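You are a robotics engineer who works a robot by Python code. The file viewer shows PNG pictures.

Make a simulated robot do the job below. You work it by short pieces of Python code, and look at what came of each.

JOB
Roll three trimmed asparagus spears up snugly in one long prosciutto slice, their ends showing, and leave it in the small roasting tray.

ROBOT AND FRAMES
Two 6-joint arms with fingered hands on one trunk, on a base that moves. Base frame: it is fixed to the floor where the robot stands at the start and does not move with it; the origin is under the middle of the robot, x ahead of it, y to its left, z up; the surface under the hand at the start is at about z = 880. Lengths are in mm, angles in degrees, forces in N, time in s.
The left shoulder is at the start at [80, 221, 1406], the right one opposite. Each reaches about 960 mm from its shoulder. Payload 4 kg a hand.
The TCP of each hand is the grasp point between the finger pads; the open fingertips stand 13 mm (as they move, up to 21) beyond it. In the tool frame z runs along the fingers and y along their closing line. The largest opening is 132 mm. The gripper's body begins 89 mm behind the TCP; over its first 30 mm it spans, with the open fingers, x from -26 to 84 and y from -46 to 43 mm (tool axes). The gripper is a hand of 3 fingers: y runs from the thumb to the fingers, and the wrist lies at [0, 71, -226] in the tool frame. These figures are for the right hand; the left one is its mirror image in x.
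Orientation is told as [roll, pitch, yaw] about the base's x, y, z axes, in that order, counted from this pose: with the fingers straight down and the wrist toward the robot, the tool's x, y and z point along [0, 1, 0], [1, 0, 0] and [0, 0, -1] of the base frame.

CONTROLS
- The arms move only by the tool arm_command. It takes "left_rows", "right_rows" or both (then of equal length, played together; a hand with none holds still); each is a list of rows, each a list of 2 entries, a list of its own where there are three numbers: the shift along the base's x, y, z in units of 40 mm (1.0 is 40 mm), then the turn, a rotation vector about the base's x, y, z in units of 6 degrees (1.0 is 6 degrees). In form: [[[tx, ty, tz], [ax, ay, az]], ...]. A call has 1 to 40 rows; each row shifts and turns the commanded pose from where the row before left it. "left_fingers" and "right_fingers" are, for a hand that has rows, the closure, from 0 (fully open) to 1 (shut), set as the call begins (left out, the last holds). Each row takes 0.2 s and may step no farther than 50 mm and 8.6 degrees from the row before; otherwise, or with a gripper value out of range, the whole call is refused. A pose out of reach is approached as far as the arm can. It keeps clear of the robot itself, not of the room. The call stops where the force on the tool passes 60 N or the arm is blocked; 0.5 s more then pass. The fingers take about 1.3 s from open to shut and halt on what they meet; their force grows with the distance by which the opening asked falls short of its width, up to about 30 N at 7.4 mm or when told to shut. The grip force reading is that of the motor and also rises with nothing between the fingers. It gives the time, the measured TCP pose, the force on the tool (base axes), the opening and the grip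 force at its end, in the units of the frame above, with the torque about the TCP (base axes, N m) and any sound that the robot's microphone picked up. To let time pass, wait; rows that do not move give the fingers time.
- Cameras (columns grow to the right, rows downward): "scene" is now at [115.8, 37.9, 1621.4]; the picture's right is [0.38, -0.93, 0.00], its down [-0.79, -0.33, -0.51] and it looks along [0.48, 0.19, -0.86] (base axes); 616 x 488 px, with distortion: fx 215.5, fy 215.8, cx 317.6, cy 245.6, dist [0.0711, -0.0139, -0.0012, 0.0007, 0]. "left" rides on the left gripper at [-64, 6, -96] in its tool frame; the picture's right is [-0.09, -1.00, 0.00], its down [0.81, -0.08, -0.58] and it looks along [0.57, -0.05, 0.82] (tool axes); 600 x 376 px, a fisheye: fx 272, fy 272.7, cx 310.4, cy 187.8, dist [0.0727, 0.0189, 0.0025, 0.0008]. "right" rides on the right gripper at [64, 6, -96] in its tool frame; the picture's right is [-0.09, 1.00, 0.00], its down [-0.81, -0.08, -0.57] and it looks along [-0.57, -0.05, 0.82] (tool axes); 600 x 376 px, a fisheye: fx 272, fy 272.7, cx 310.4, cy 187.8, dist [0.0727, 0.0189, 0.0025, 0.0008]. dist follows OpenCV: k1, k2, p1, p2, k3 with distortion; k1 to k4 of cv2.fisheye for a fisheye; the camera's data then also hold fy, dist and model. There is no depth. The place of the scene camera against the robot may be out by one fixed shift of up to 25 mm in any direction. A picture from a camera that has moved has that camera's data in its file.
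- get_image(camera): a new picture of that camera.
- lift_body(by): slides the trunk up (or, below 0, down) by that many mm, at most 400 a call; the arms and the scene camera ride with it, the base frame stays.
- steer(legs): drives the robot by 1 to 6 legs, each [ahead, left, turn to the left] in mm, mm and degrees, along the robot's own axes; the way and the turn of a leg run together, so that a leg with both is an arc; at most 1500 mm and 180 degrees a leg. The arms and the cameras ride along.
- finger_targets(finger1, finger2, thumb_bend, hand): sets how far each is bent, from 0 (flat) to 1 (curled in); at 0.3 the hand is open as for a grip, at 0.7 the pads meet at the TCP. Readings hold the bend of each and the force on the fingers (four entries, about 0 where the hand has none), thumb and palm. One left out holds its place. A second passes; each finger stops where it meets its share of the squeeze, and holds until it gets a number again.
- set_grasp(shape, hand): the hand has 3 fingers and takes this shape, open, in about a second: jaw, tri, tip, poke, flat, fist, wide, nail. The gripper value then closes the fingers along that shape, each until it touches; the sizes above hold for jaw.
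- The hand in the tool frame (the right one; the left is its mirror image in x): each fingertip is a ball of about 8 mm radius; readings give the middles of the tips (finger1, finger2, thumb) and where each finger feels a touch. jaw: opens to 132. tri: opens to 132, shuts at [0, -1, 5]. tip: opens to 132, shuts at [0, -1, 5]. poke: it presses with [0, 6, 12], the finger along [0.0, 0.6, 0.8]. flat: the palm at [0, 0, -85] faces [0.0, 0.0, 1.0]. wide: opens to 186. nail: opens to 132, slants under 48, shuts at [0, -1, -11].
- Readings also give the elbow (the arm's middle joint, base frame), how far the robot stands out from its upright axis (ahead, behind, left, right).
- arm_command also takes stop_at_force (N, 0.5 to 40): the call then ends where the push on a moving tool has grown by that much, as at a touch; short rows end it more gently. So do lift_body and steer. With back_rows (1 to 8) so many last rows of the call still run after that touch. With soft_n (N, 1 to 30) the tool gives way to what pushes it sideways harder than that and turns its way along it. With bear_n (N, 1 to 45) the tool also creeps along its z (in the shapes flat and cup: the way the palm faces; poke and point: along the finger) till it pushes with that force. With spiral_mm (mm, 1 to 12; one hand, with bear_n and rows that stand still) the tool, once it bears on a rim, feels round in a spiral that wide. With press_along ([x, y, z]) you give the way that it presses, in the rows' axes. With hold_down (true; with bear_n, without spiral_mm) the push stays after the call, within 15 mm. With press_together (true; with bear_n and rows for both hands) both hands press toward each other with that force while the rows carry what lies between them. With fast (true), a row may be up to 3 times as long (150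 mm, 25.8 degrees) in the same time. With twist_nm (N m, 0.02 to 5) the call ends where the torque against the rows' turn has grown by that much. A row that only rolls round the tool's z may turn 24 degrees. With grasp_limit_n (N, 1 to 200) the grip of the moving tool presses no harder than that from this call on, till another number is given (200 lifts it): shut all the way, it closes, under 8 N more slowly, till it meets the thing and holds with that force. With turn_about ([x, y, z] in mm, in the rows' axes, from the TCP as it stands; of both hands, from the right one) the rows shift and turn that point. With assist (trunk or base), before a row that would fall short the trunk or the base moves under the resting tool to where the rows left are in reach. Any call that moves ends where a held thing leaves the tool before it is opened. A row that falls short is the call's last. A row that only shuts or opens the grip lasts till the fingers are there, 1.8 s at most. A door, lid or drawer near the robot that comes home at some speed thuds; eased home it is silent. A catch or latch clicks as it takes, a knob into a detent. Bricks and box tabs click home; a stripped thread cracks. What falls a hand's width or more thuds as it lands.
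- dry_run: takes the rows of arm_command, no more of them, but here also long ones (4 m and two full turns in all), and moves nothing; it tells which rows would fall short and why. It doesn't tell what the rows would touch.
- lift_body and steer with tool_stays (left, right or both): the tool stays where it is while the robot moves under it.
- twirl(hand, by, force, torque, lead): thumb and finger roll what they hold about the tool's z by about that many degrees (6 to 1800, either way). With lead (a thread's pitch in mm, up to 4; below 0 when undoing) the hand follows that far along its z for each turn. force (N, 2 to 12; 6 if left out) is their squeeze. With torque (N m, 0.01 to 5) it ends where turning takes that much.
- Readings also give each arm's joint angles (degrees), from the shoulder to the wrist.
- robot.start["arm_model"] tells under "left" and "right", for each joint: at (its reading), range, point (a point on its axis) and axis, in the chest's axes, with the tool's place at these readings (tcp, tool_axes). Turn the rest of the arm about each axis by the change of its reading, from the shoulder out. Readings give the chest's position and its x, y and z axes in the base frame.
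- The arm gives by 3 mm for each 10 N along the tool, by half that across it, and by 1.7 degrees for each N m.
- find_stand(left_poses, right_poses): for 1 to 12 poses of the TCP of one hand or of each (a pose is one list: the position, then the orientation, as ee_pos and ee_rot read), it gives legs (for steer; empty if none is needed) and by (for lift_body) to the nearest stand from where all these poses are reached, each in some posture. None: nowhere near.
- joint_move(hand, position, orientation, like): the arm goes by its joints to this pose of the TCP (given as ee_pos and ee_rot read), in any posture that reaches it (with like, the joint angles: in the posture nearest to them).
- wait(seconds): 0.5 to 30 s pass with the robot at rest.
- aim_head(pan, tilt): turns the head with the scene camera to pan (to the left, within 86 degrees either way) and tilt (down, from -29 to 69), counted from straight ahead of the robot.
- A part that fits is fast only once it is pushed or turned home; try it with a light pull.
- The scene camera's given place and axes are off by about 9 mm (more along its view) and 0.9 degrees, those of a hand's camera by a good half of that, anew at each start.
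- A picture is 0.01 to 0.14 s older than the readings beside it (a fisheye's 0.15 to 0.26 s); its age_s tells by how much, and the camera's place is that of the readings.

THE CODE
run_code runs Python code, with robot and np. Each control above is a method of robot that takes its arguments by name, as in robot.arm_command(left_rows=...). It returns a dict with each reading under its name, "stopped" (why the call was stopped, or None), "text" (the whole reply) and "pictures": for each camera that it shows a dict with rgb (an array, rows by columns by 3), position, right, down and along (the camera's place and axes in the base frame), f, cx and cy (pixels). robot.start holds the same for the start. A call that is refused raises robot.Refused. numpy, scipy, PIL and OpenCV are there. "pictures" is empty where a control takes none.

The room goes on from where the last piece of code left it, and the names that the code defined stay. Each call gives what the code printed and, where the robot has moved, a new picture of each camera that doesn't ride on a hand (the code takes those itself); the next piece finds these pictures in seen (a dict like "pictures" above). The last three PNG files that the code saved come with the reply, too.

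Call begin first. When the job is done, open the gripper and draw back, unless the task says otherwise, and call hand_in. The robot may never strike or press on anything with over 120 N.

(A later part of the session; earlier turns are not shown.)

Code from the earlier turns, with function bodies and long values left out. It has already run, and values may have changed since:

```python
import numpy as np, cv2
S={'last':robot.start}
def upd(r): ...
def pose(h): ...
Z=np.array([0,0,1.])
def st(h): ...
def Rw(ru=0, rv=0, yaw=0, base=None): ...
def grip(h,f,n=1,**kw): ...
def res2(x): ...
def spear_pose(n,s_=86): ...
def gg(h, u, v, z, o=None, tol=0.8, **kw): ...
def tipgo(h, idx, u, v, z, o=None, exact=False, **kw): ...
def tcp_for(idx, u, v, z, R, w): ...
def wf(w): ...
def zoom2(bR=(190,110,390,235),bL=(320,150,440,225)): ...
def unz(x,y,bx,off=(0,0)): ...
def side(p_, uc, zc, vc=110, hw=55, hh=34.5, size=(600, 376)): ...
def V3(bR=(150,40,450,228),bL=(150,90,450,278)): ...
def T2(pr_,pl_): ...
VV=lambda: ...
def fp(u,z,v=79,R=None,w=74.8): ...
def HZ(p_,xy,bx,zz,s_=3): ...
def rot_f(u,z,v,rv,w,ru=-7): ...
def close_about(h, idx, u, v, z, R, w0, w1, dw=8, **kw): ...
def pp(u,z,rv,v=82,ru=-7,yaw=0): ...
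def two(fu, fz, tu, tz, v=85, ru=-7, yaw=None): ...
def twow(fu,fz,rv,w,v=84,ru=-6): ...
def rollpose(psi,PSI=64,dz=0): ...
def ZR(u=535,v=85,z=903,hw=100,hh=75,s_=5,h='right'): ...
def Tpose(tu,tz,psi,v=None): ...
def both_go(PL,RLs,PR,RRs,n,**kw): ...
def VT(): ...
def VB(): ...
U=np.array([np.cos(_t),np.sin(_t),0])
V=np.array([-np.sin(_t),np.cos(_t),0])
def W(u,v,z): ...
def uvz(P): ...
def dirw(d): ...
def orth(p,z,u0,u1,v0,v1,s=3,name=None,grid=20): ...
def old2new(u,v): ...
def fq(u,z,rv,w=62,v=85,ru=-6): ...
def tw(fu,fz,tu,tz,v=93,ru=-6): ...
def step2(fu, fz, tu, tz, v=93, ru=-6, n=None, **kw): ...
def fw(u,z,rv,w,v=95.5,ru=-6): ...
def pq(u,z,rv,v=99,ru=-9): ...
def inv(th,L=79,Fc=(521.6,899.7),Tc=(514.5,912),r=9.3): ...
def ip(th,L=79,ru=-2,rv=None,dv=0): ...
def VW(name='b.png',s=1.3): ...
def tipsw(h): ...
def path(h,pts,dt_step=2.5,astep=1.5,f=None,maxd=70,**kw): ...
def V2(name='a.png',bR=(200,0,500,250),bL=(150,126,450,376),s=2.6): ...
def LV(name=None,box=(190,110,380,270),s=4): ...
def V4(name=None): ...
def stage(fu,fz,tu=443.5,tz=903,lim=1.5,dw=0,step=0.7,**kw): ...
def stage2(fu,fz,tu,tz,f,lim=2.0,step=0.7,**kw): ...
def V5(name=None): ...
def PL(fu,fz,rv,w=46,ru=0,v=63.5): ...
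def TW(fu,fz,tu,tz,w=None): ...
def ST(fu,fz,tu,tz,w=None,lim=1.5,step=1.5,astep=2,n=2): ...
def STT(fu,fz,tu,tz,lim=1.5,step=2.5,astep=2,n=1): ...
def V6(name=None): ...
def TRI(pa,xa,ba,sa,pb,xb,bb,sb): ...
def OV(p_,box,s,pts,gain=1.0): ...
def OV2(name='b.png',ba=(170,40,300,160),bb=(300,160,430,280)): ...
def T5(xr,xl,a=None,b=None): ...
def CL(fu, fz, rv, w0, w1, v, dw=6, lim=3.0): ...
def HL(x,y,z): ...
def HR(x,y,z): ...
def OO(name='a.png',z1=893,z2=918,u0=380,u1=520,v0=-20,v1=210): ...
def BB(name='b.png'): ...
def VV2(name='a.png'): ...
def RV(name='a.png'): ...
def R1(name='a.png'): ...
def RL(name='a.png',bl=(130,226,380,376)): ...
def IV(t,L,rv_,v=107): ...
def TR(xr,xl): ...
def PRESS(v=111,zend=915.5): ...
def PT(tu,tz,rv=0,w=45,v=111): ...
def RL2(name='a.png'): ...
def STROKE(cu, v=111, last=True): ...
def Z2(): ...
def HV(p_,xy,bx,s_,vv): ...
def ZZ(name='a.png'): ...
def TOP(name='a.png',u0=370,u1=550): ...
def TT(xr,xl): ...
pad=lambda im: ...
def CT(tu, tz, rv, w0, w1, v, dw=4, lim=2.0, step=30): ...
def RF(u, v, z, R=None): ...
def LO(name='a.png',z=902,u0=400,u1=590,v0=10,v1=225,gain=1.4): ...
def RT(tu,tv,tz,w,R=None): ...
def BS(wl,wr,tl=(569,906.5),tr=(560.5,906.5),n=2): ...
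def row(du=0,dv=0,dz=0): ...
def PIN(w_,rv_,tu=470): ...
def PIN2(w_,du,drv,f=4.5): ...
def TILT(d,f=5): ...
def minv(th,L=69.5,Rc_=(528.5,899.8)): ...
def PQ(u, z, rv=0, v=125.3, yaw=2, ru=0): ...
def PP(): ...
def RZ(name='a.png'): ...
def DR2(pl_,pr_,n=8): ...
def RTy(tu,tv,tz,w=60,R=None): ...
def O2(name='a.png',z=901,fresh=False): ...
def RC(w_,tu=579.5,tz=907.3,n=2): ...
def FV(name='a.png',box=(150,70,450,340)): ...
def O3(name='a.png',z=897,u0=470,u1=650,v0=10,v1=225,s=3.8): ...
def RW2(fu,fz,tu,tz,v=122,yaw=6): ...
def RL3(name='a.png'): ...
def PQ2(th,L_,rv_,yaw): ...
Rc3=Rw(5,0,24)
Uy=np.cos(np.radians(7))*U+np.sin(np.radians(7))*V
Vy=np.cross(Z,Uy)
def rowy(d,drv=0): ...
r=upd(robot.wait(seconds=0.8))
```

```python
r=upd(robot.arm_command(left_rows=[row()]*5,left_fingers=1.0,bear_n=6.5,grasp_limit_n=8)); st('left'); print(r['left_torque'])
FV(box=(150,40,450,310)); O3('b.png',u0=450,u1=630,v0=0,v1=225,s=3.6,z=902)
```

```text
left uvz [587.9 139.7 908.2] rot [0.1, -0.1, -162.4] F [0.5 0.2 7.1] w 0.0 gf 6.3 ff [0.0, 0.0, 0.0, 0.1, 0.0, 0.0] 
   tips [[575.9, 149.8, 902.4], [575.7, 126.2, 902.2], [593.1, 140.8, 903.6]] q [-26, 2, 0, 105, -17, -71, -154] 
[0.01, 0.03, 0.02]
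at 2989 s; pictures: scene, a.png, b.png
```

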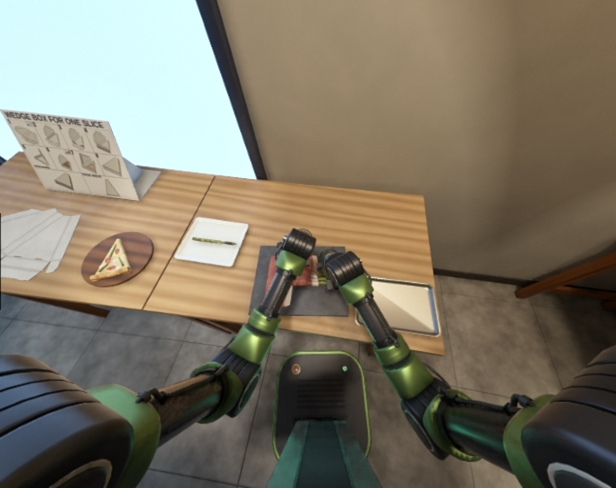

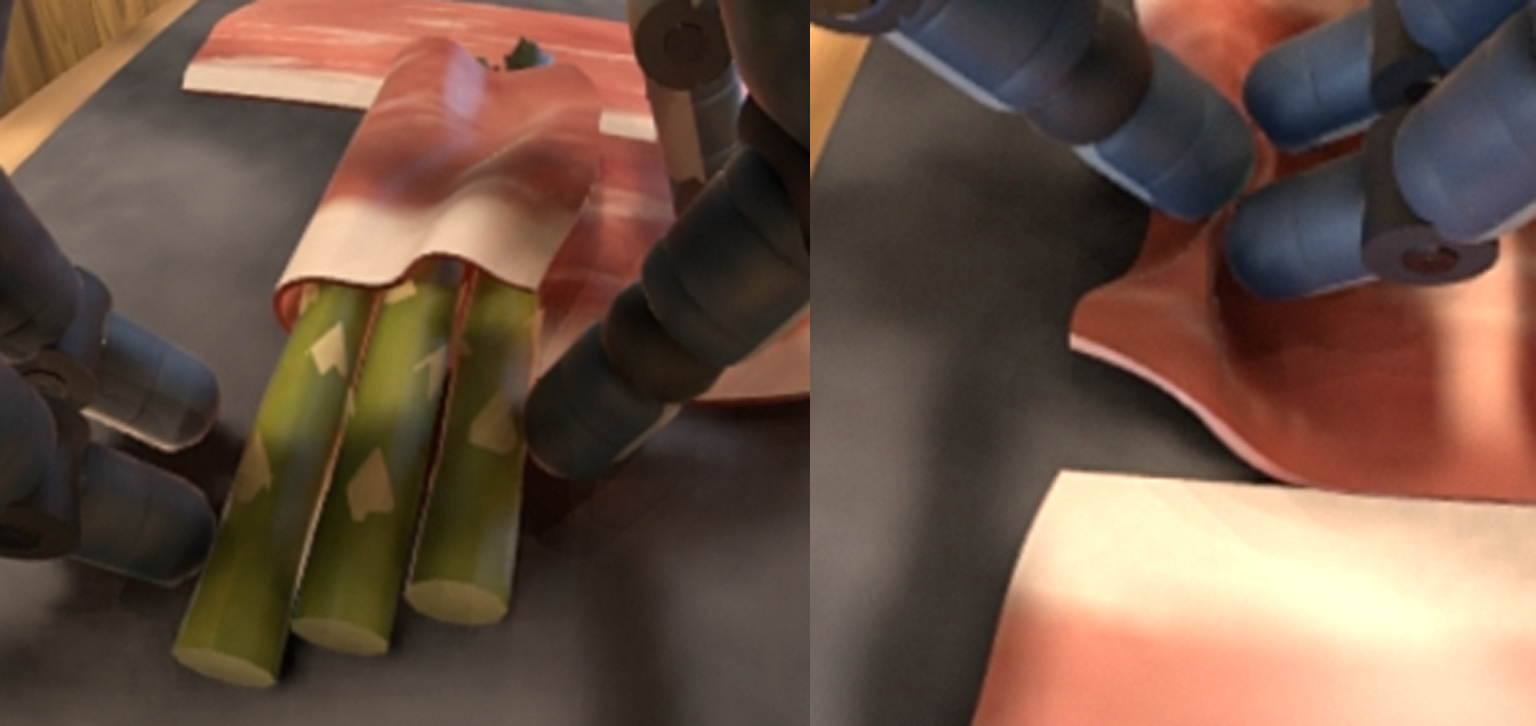

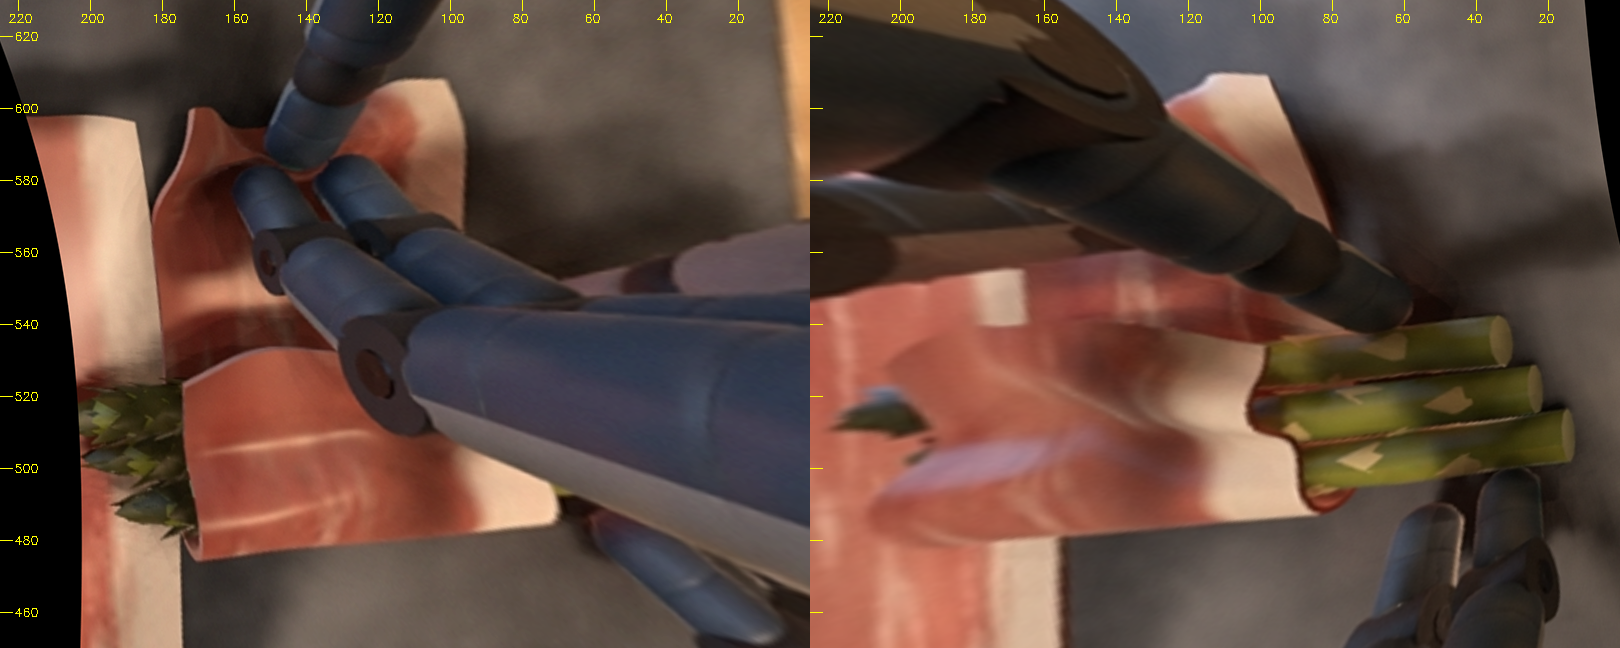

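```python
def PP():
    P,R=pose('left'); return np.round(uvz(P+R@np.array([0,0,4.3])),1)
def PF(u,z,rv=0,v=None,yaw=7,ru=0):
    v=139.7+0.11*(u-588) if v is None else v
    R=Rw(ru,rv,yaw); return (*uvz(W(u,v,z)-R@np.array([0,0,4.3])),R)
print(PP())
r=path('left',[PF(587.5,910),PF(586,918)],dt_step=2); print(PP())
FV(box=(200,20,500,290))
```

```text
[587.  140.3 903.6]
left uvz [586.2 140.5 918.4] rot [0.1, -0.3, -162.5] F [ 0.4 -1.  -0.4] w 0.0 gf 7.9 ff [0.0, 0.0, 0.1, 0.1, 0.0, 0.0] 
   tips [[575.7, 151.4, 911.3], [579.0, 127.5, 914.9], [590.4, 140.6, 916.1]] q [-26, 2, 0, 107, -17, -73, -154] 
[586.2 140.5 914.1]
at 2992 s; pictures: scene, a.png
```

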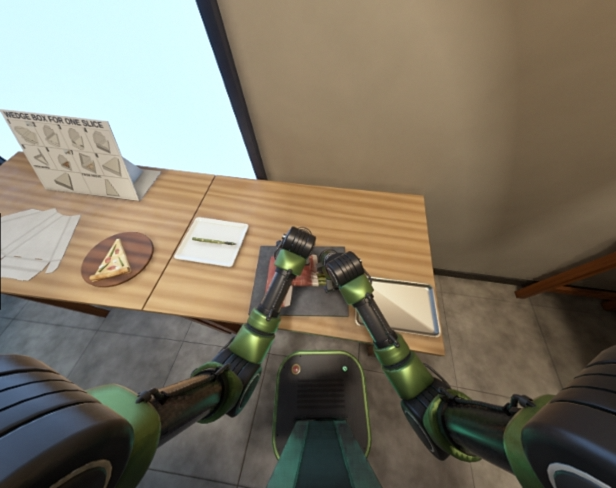

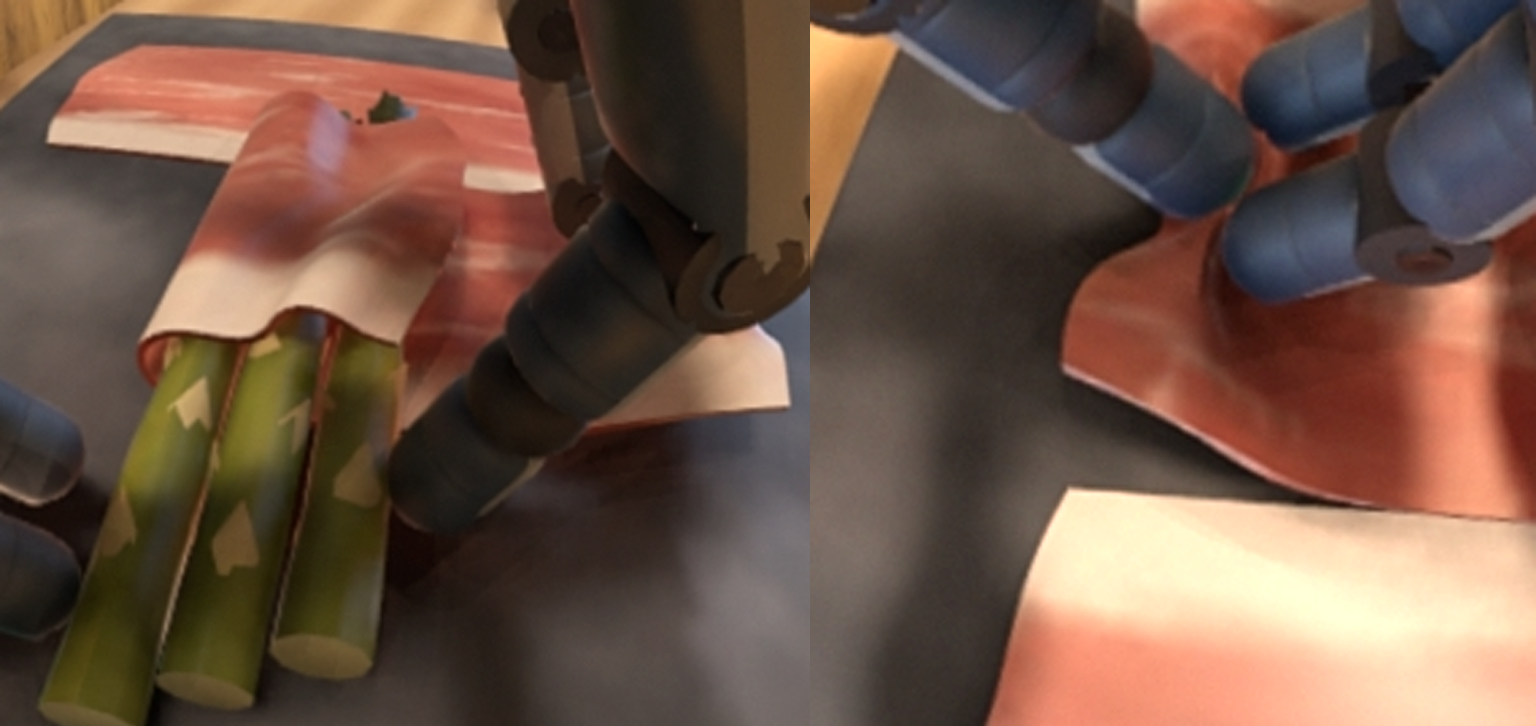

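```python
def PP():
    P,R=pose('left'); return np.round(uvz(P+R@np.array([0,2.5,4.3])),1)
def PF(u,z,rv=0,v=None,yaw=7,ru=0):
    v=140+0.11*(u-584) if v is None else v
    R=Rw(ru,rv,yaw); return (*uvz(W(u,v,z)-R@np.array([0,2.5,4.3])),R)
print(PP())
r=path('left',[PF(594,915)],dt_step=1.3); print(PP())
FV(box=(170,20,470,290)); O3('b.png',u0=450,u1=630,v0=0,v1=225,s=3.6,z=902)
```

```text
[583.7 140.2 914.3]
left uvz [595.6 140.8 920.1] rot [0.1, 0.1, -162.4] F [-0.5  0.1 -0.2] w 0.0 gf 8.2 ff [0.0, 0.0, 0.1, 0.0, 0.1, 0.1] 
   tips [[585.1, 151.6, 913.0], [588.5, 127.8, 916.5], [599.8, 140.9, 917.8]] q [-25, 3, 0, 106, -17, -72, -155] 
[593.1 140.5 915.8]
at 2998 s; pictures: scene, a.png, b.png
```

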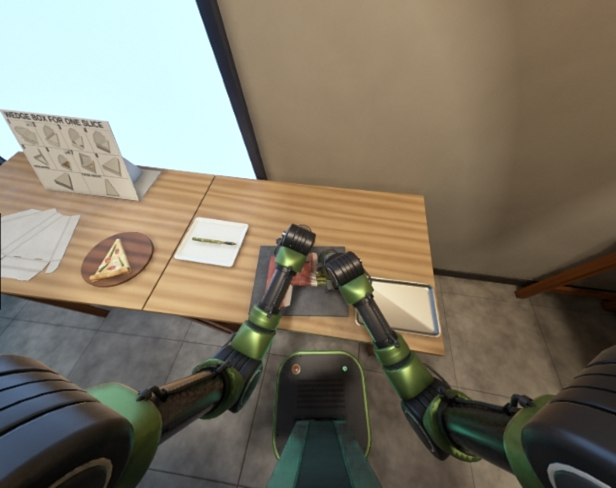

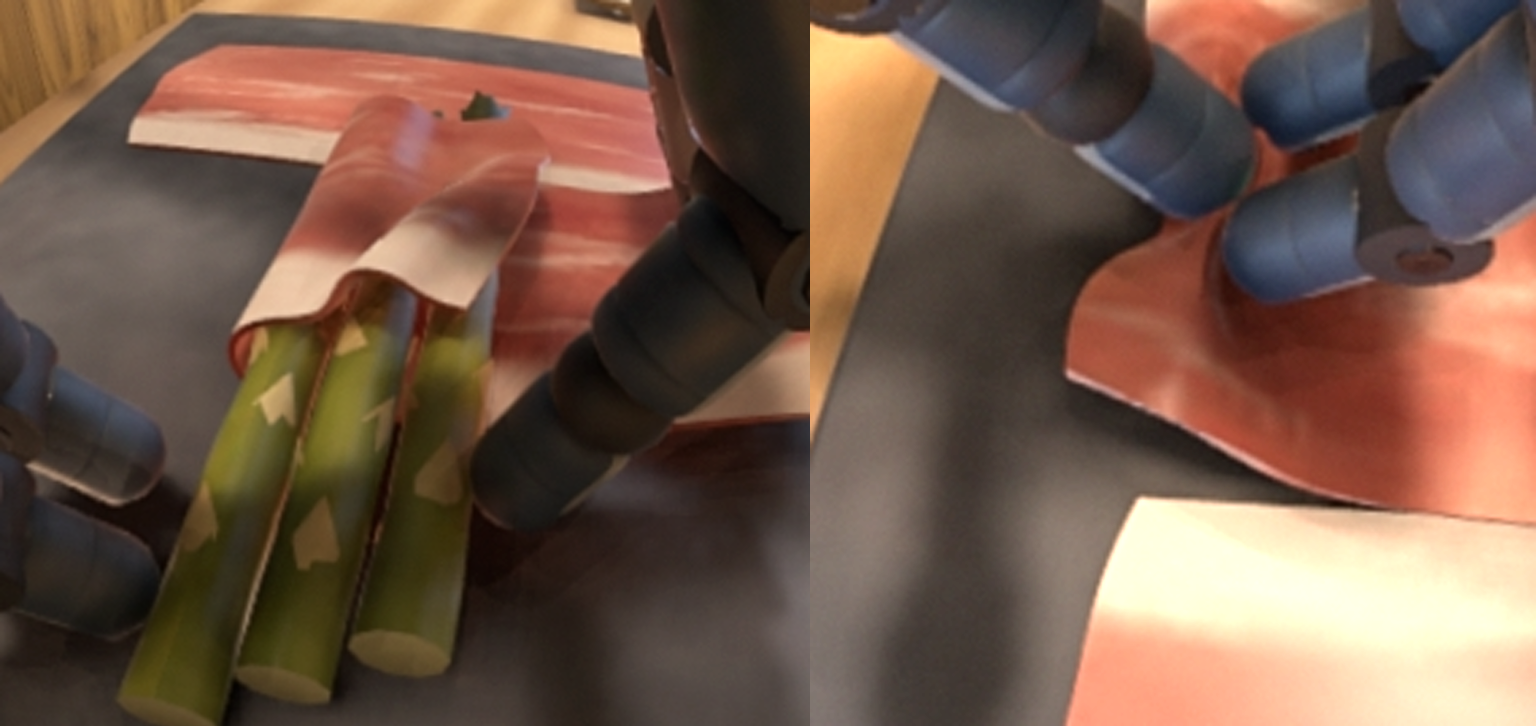

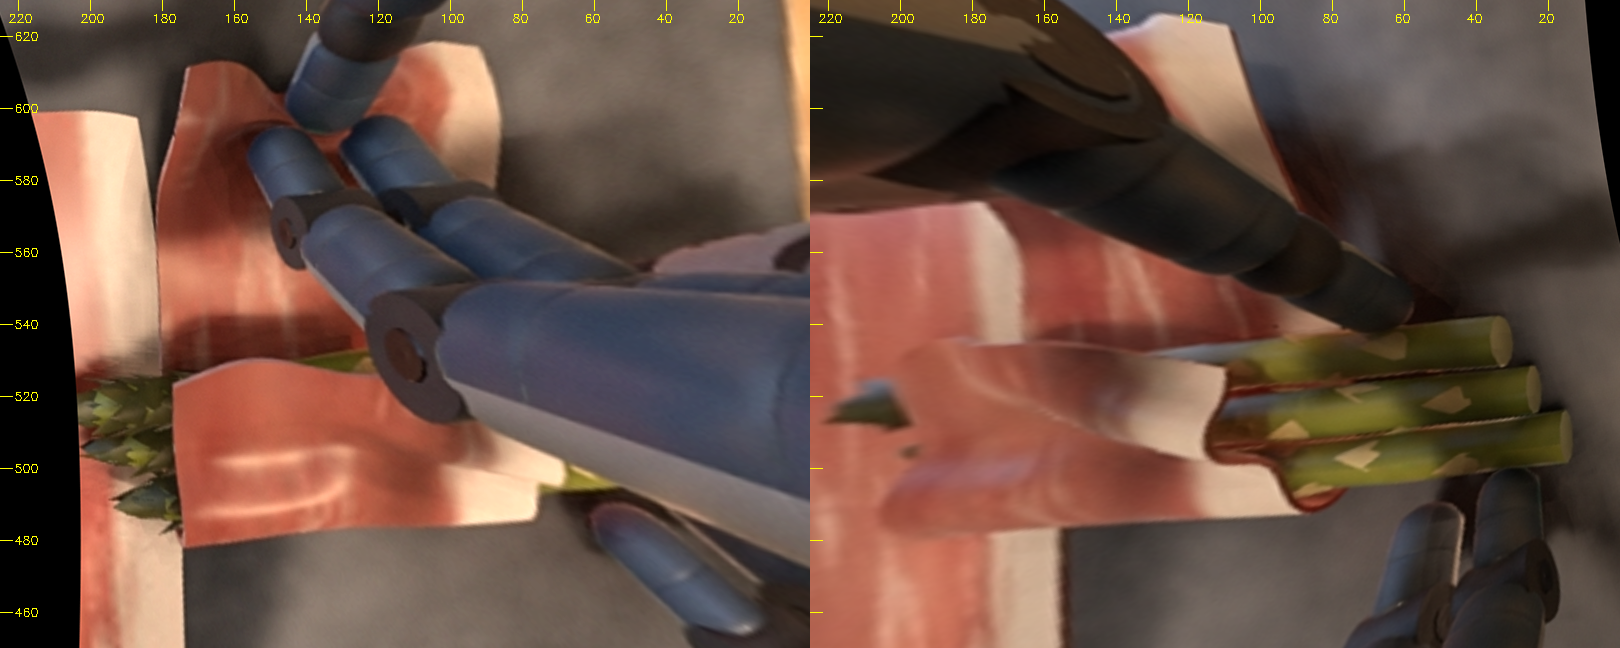

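```python
Rh=Rw(28,0,-30)
def RO(u,v,z,w=72,R=None):
    # TCP pose putting the right hand's outer finger ball at u,v,z
    R=Rh if R is None else R
    t=np.array([12,(w+16.4)/2,5.0]); return (*uvz(W(u,v,z)-R@t),R)
p=RO(481,112,908); P_=W(*p[:3]); print(np.round(p[:3],1),[np.round(uvz(P_+Rh@np.array(t)),1) for t in ([12,44.2,5],[-12,44.2,5],[0,-44.2,3.8])])
def finv(th,L,Fc=(524,899.8)):
    q=minv(th,L,(0,Fc[1])); return np.array([Fc[0]-q[0],q[1]])
cl=uvz(pose('left')[0]); Lnow=(*cl,pose('left')[1]); c=uvz(pose('right')[0])
DR2([Lnow,Lnow,Lnow,PF(*finv(70,78),rv=15),PF(*finv(125,78),rv=28)],[(c[0],c[1],c[2]+25,Rw(8,0,20)),RO(470,100,932),p,p,p],n=8)
```

```text
[523.4  97.  918. ] [array([481., 112., 908.]), array([491.6, 130.4, 919.3]), array([562.6,  76.5, 914.7])]
every row is in reach
left fingertips at the last pose, as now bent (base frame): [[430.0, 293.0, 955.0], [438.0, 271.0, 957.0], [446.0, 286.0, 951.0]]
right fingertips at the last pose, as now bent (base frame): [[439.0, 260.0, 908.0], [446.0, 279.0, 920.0], [502.0, 248.0, 915.0]]
--
at 2999 s; pictures: scene
```

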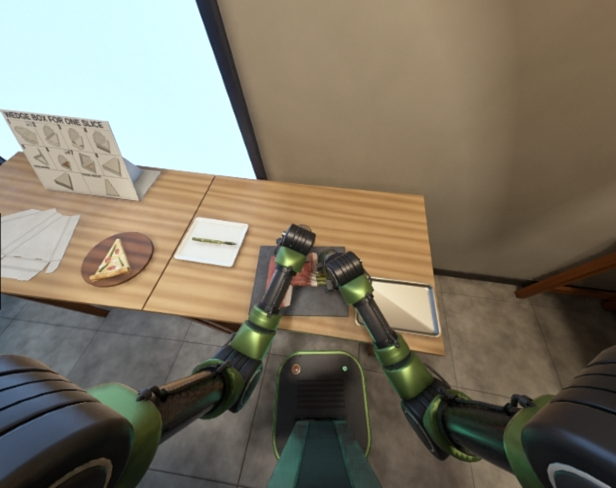

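```python
c=uvz(pose('right')[0])
grip('right',wf(60),n=1)
r=path('right',[(c[0],c[1],c[2]+22,Rw(8,0,21)),(508,70,940,Rw(18,0,-5))],dt_step=7,astep=5,f=wf(72))
r=path('right',[RO(463,102,926),RO(468,112,911)],dt_step=7,astep=5); print('reach' if 'out of reach' in r['text'] else '')
FV(box=(150,60,450,330)); O3('b.png',u0=450,u1=630,v0=0,v1=225,s=3.6,z=902)
```

```text
right uvz [508.6  70.6 939.2] rot [-18.3, -0.2, -174.7] F [-0.2  0.1 -0.2] w 70.8 gf 0.0 ff [0.0, 0.0, 0.0, 0.0, 0.1, 0.0] 
   tips [[464.1, 64.4, 930.2], [465.8, 87.4, 938.3], [553.4, 68.0, 935.0]] q [-33, -11, 0, 122, -17, -71, -129] 
right uvz [510.8  96.1 922.8] rot [-28.1, 0.1, 160.4] F [-0.9 -0.4 -0.9] w 70.8 gf 0.0 ff [0.0, 0.0, 0.1, 0.1, 0.0, 0.0] 
   tips [[468.8, 110.7, 912.0], [479.1, 129.3, 923.9], [550.8, 75.5, 919.2]] q [-42, -13, 0, 118, -36, -74, -90]
at 3006 s; pictures: scene, a.png, b.png
```

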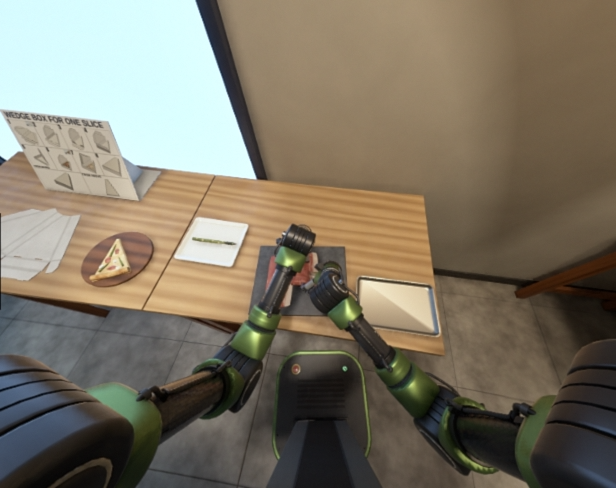

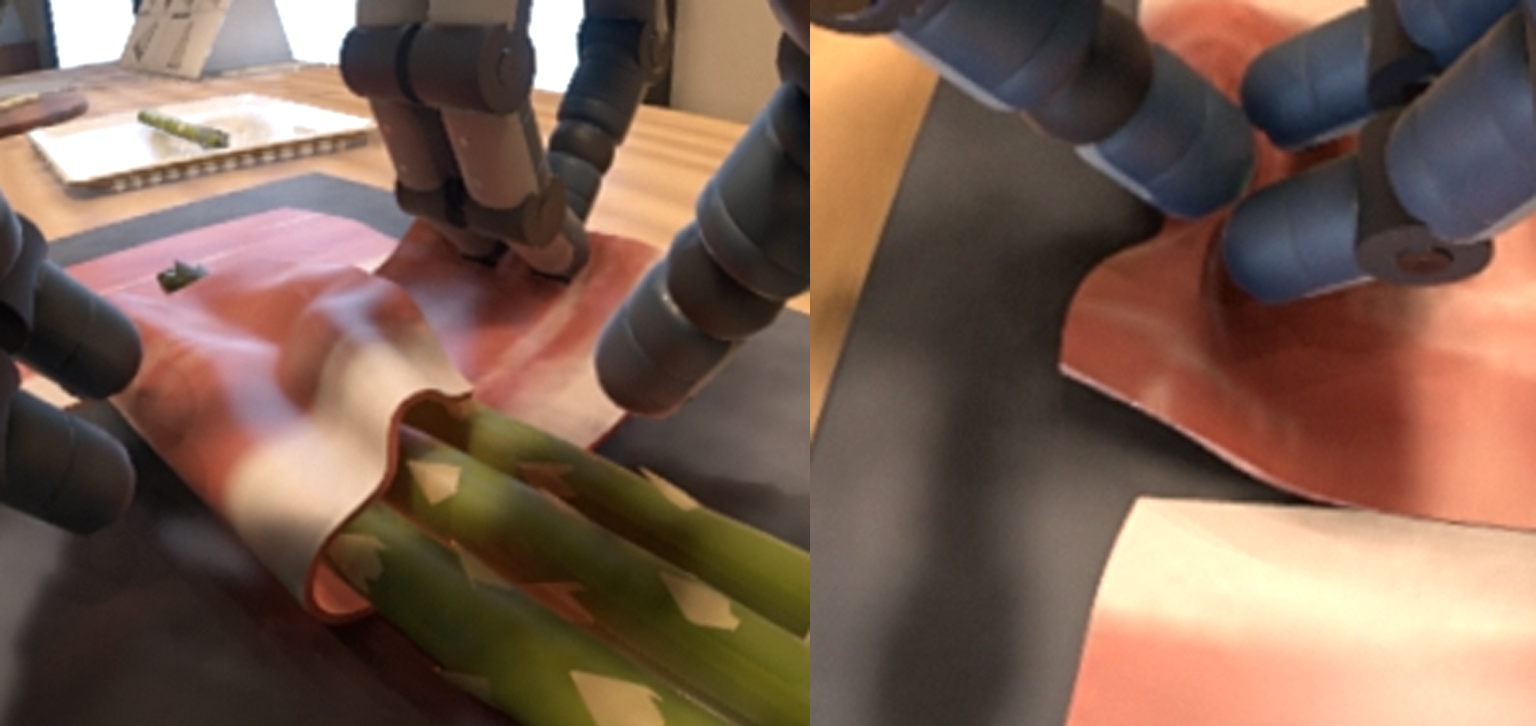

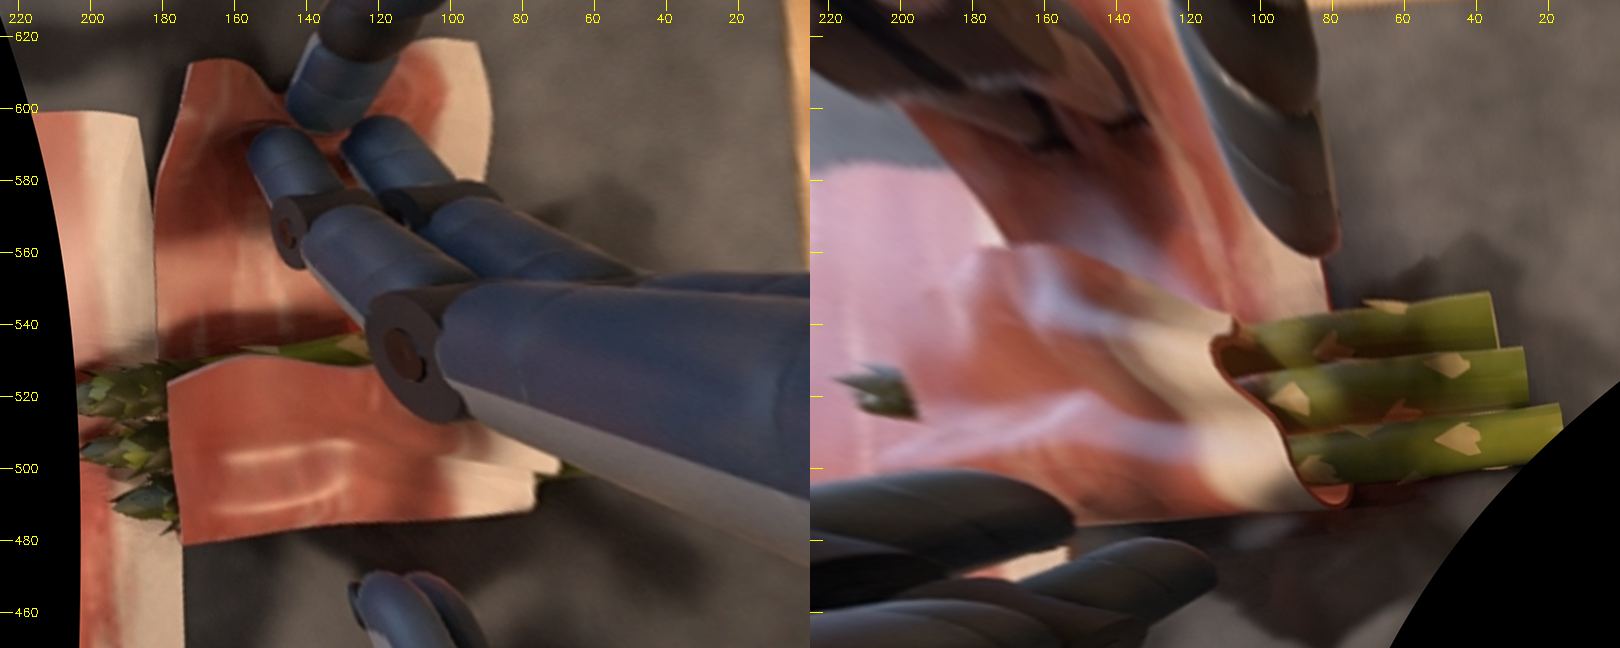

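```python
Fc=(526,899.8)
pts=[PF(*finv(th,L_,Fc),rv=rv_) for th,L_,rv_ in ((30,71.5,4),(43,72.5,8),(56,73,12))]
r=path('left',pts,dt_step=2.5,astep=2); print(PP())
r=path('right',[RO(476,112,907),RO(482.5,112,908.5)],dt_step=1.5)
FV(box=(150,40,450,310)); O3('b.png',u0=450,u1=630,v0=0,v1=225,s=3.6,z=902)
```

```text
left uvz [573.8 136.7 950.8] rot [0.0, -12.0, -162.7] F [ 0.2 -1.   0. ] w 0.0 gf 7.9 ff [0.1, 0.0, 0.0, 0.0, 0.1, 0.0] 
   tips [[562.1, 147.5, 945.7], [566.0, 123.7, 949.1], [577.5, 136.7, 947.7]] q [-24, 8, 0, 106, -11, -89, -159] 
[570.5 136.3 947.1]
right uvz [525.1  98.3 919.6] rot [-28.1, 0.1, 160.4] F [-0.6  0.1  1. ] w 71.0 gf 0.0 ff [0.1, 0.0, 0.0, 0.0, 0.0, 0.1] 
   tips [[483.1, 112.9, 908.8], [493.4, 131.5, 920.7], [565.1, 77.7, 916.0]] q [-41, -11, 0, 116, -36, -72, -91]
at 3013 s; pictures: scene, a.png, b.png
```

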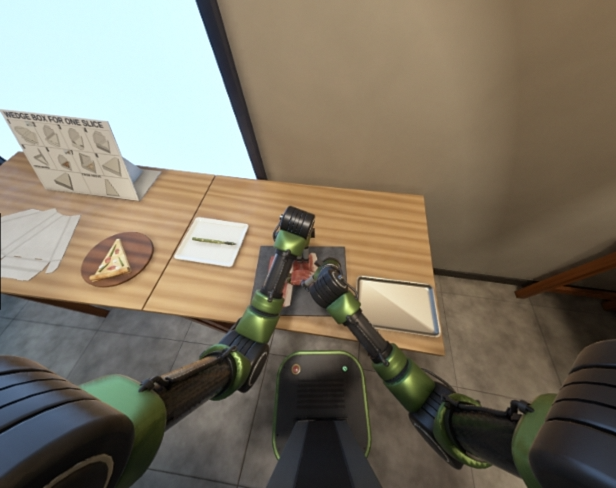

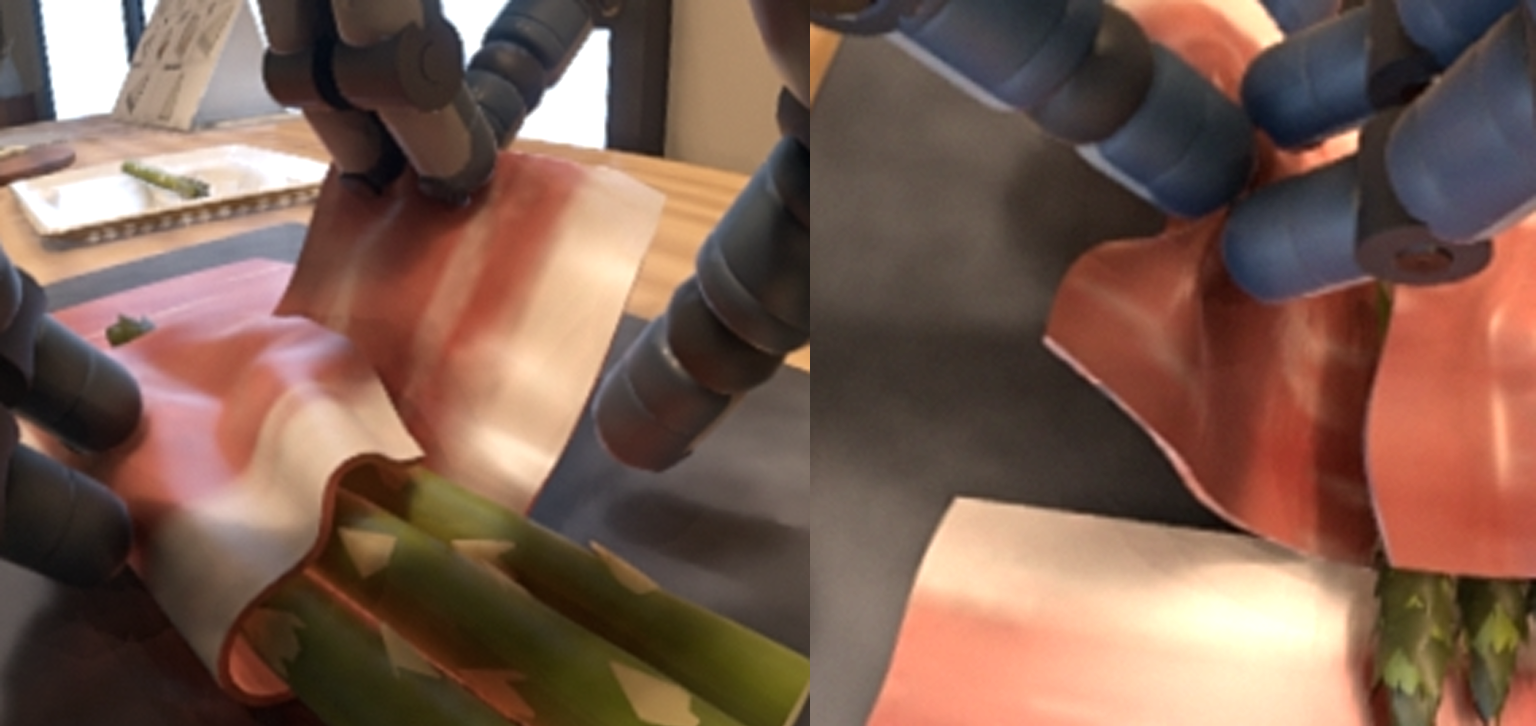

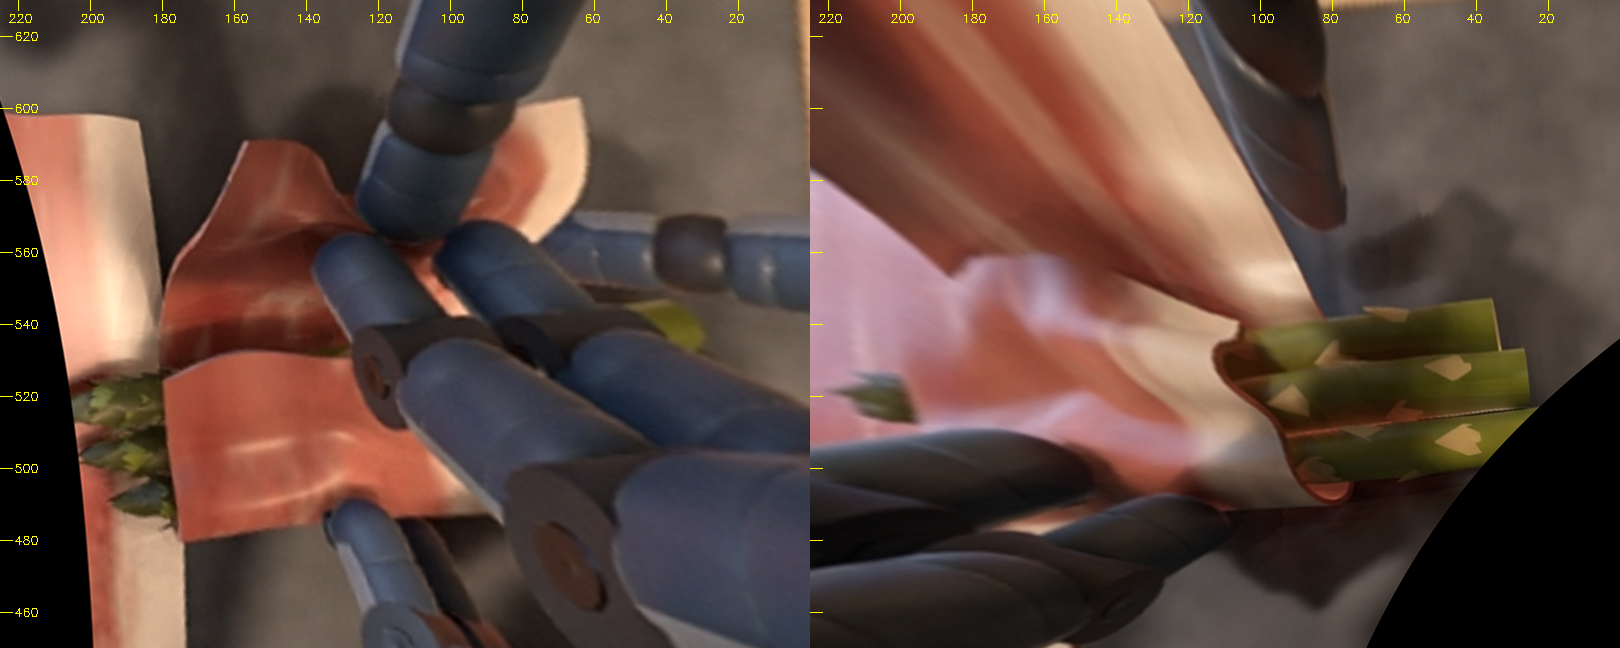

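```python
r=path('right',[RO(485.5,112,908)],dt_step=1.5)
Fc=(526,899.8)
pts=[PF(*finv(th,L_,Fc),rv=rv_) for th,L_,rv_ in ((63,75.5,14),(70,78.5,16))]
r=path('left',pts,dt_step=1.5,astep=2); print(PP())
FV(box=(150,40,450,310)); O3('b.png',u0=450,u1=630,v0=0,v1=225,s=3.6,z=902)
```

```text
right uvz [527.1  96.4 916.8] rot [-27.5, -0.4, 160.9] F [0.6 1.  1. ] w 71.2 gf 0.1 ff [0.1, 0.1, 0.1, 0.0, 0.1, 0.1] 
   tips [[484.8, 110.6, 906.5], [495.1, 129.4, 918.2], [567.2, 76.1, 912.8]] q [-40, -11, 0, 115, -34, -72, -92] 
left uvz [561.8 137.7 964. ] rot [0.0, -15.8, -162.7] F [ 0.2 -0.4 -0.6] w 0.0 gf 7.8 ff [0.1, 0.0, 0.0, 0.1, 0.0, 0.1] 
   tips [[549.7, 148.4, 959.6], [553.9, 124.7, 962.9], [565.2, 137.7, 960.6]] q [-23, 9, 0, 108, -9, -94, -159] 
[558.2 137.3 960.5]
at 3018 s; pictures: scene, a.png, b.png
```

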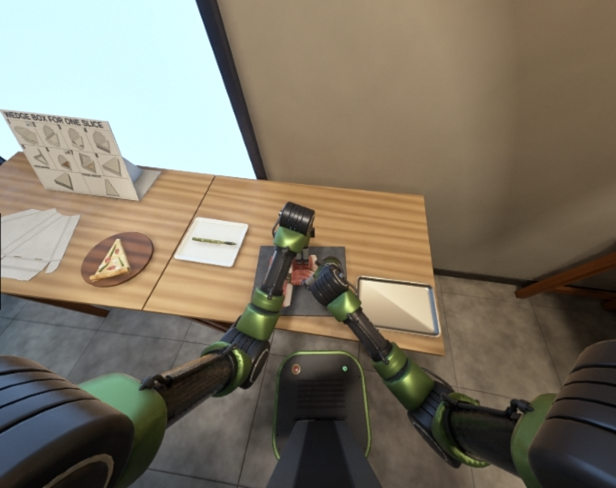

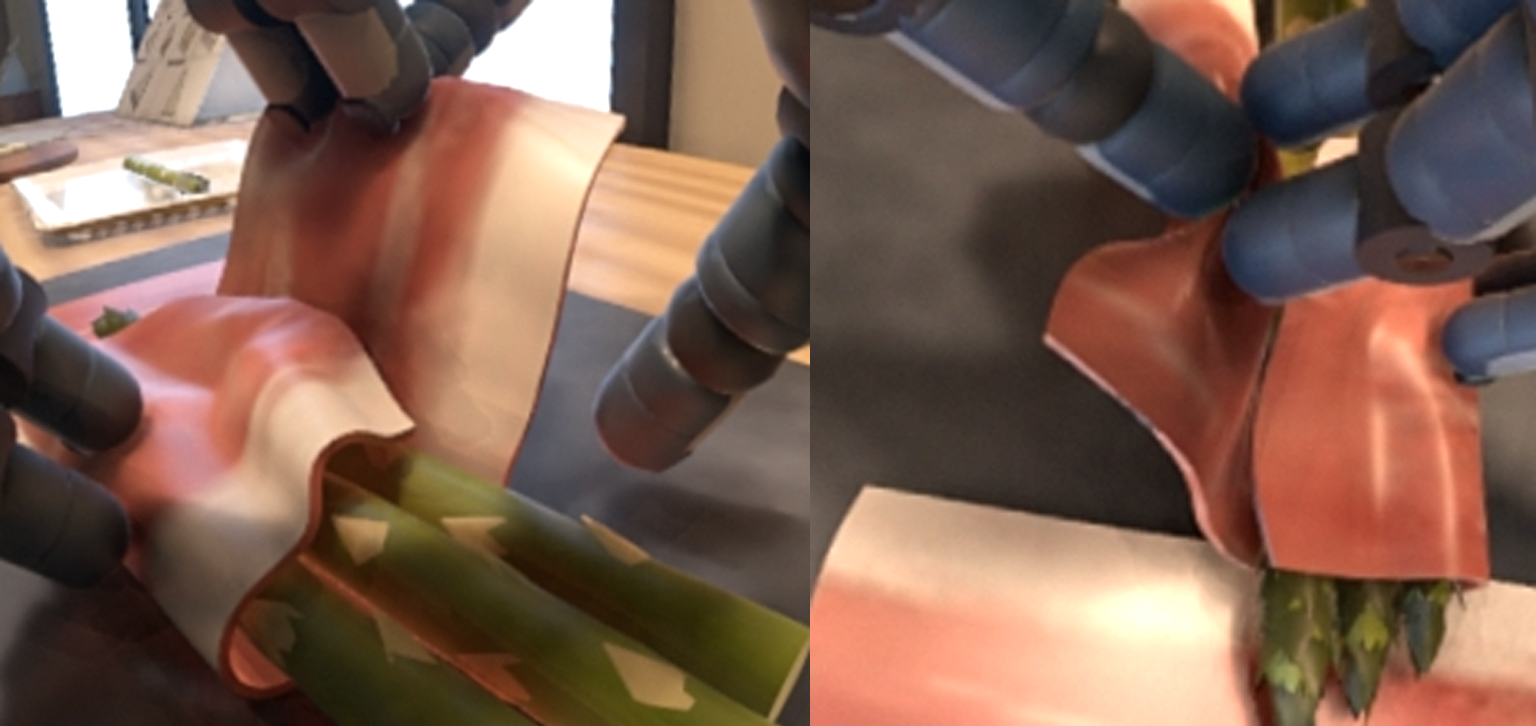

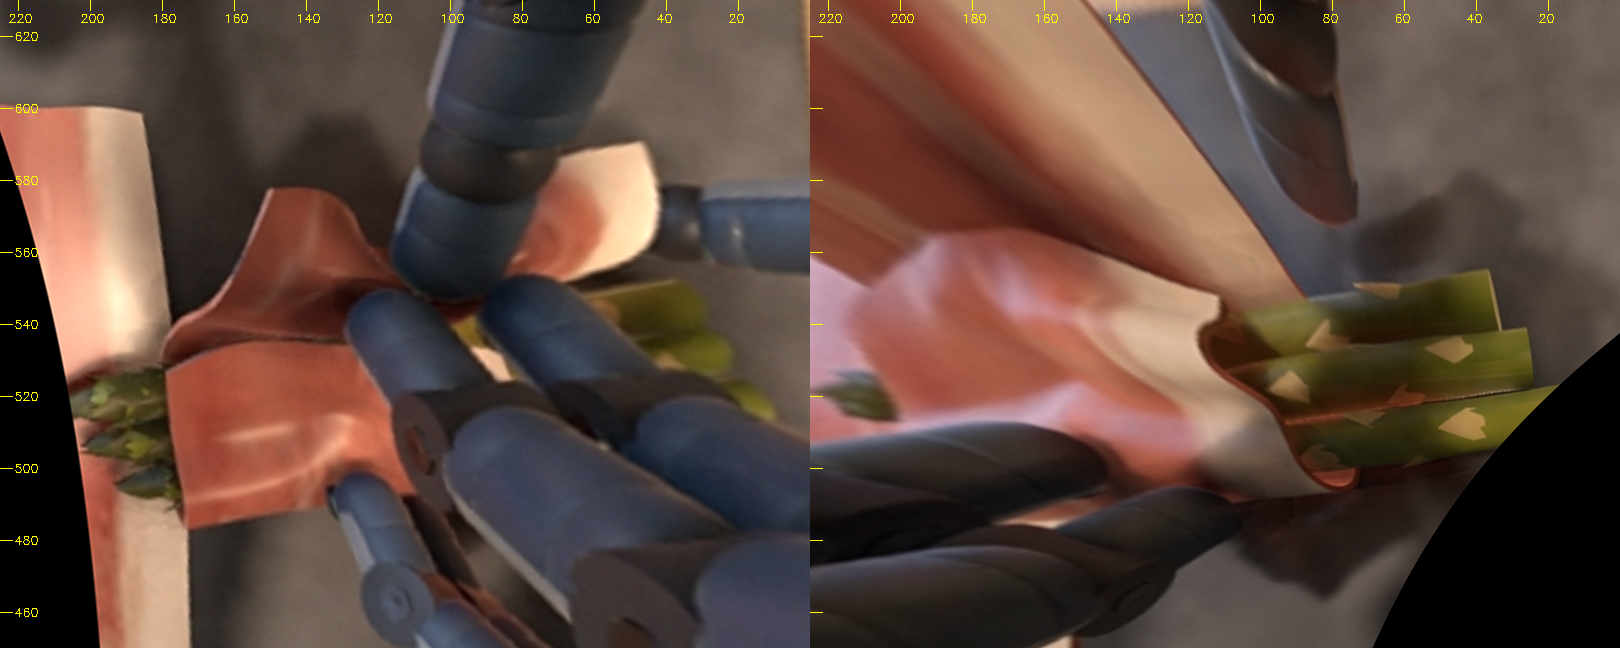

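```python
Fc=(529,899.8)
r=path('left',[PF(*finv(60,75.5,Fc),rv=14),PF(*finv(52,75,Fc),rv=12)],dt_step=2.5,astep=2); print(PP())
r=path('right',[RO(482,110,917)],dt_step=3)
print(S['last']['right_bend'])
r=upd(robot.finger_targets(finger2=0.62,hand='right')); st('right'); print(r['right_bend'])
FV(box=(150,40,450,310))
```

```text
left uvz [578.  138.3 953.2] rot [-0.1, -12.4, -162.3] F [-0.   0.5  0.6] w 0.0 gf 7.8 ff [0.0, 0.0, 0.0, 0.1, 0.0, 0.1] 
   tips [[566.1, 149.1, 948.2], [570.3, 125.3, 951.5], [581.6, 138.4, 950.1]] q [-23, 9, 0, 106, -11, -89, -158] 
[574.6 137.9 949.5]
right uvz [524.8  94.5 926.2] rot [-28.2, 0.4, 160.4] F [-0.3  0.7 -0.3] w 71.0 gf 0.0 ff [0.1, 0.0, 0.0, 0.1, 0.0, 0.1] 
   tips [[482.8, 109.1, 915.1], [493.1, 127.7, 927.1], [564.8, 73.9, 922.8]] q [-40, -12, 0, 117, -35, -73, -92] 
[0.48, 0.48, 0.48]
right uvz [525.   94.7 926.5] rot [-28.3, 0.4, 160.4] F [-0.9 -0.6  0.6] w 74.6 gf 0.0 ff [0.1, 0.1, 0.0, 0.0, 0.1, 0.0] 
   tips [[483.1, 109.3, 915.4], [500.3, 123.7, 927.3], [565.0, 74.0, 923.1]] q [-40, -12, 0, 117, -35, -73, -92] 
[0.48, 0.53, 0.48]
at 3024 s; pictures: scene, a.png
```

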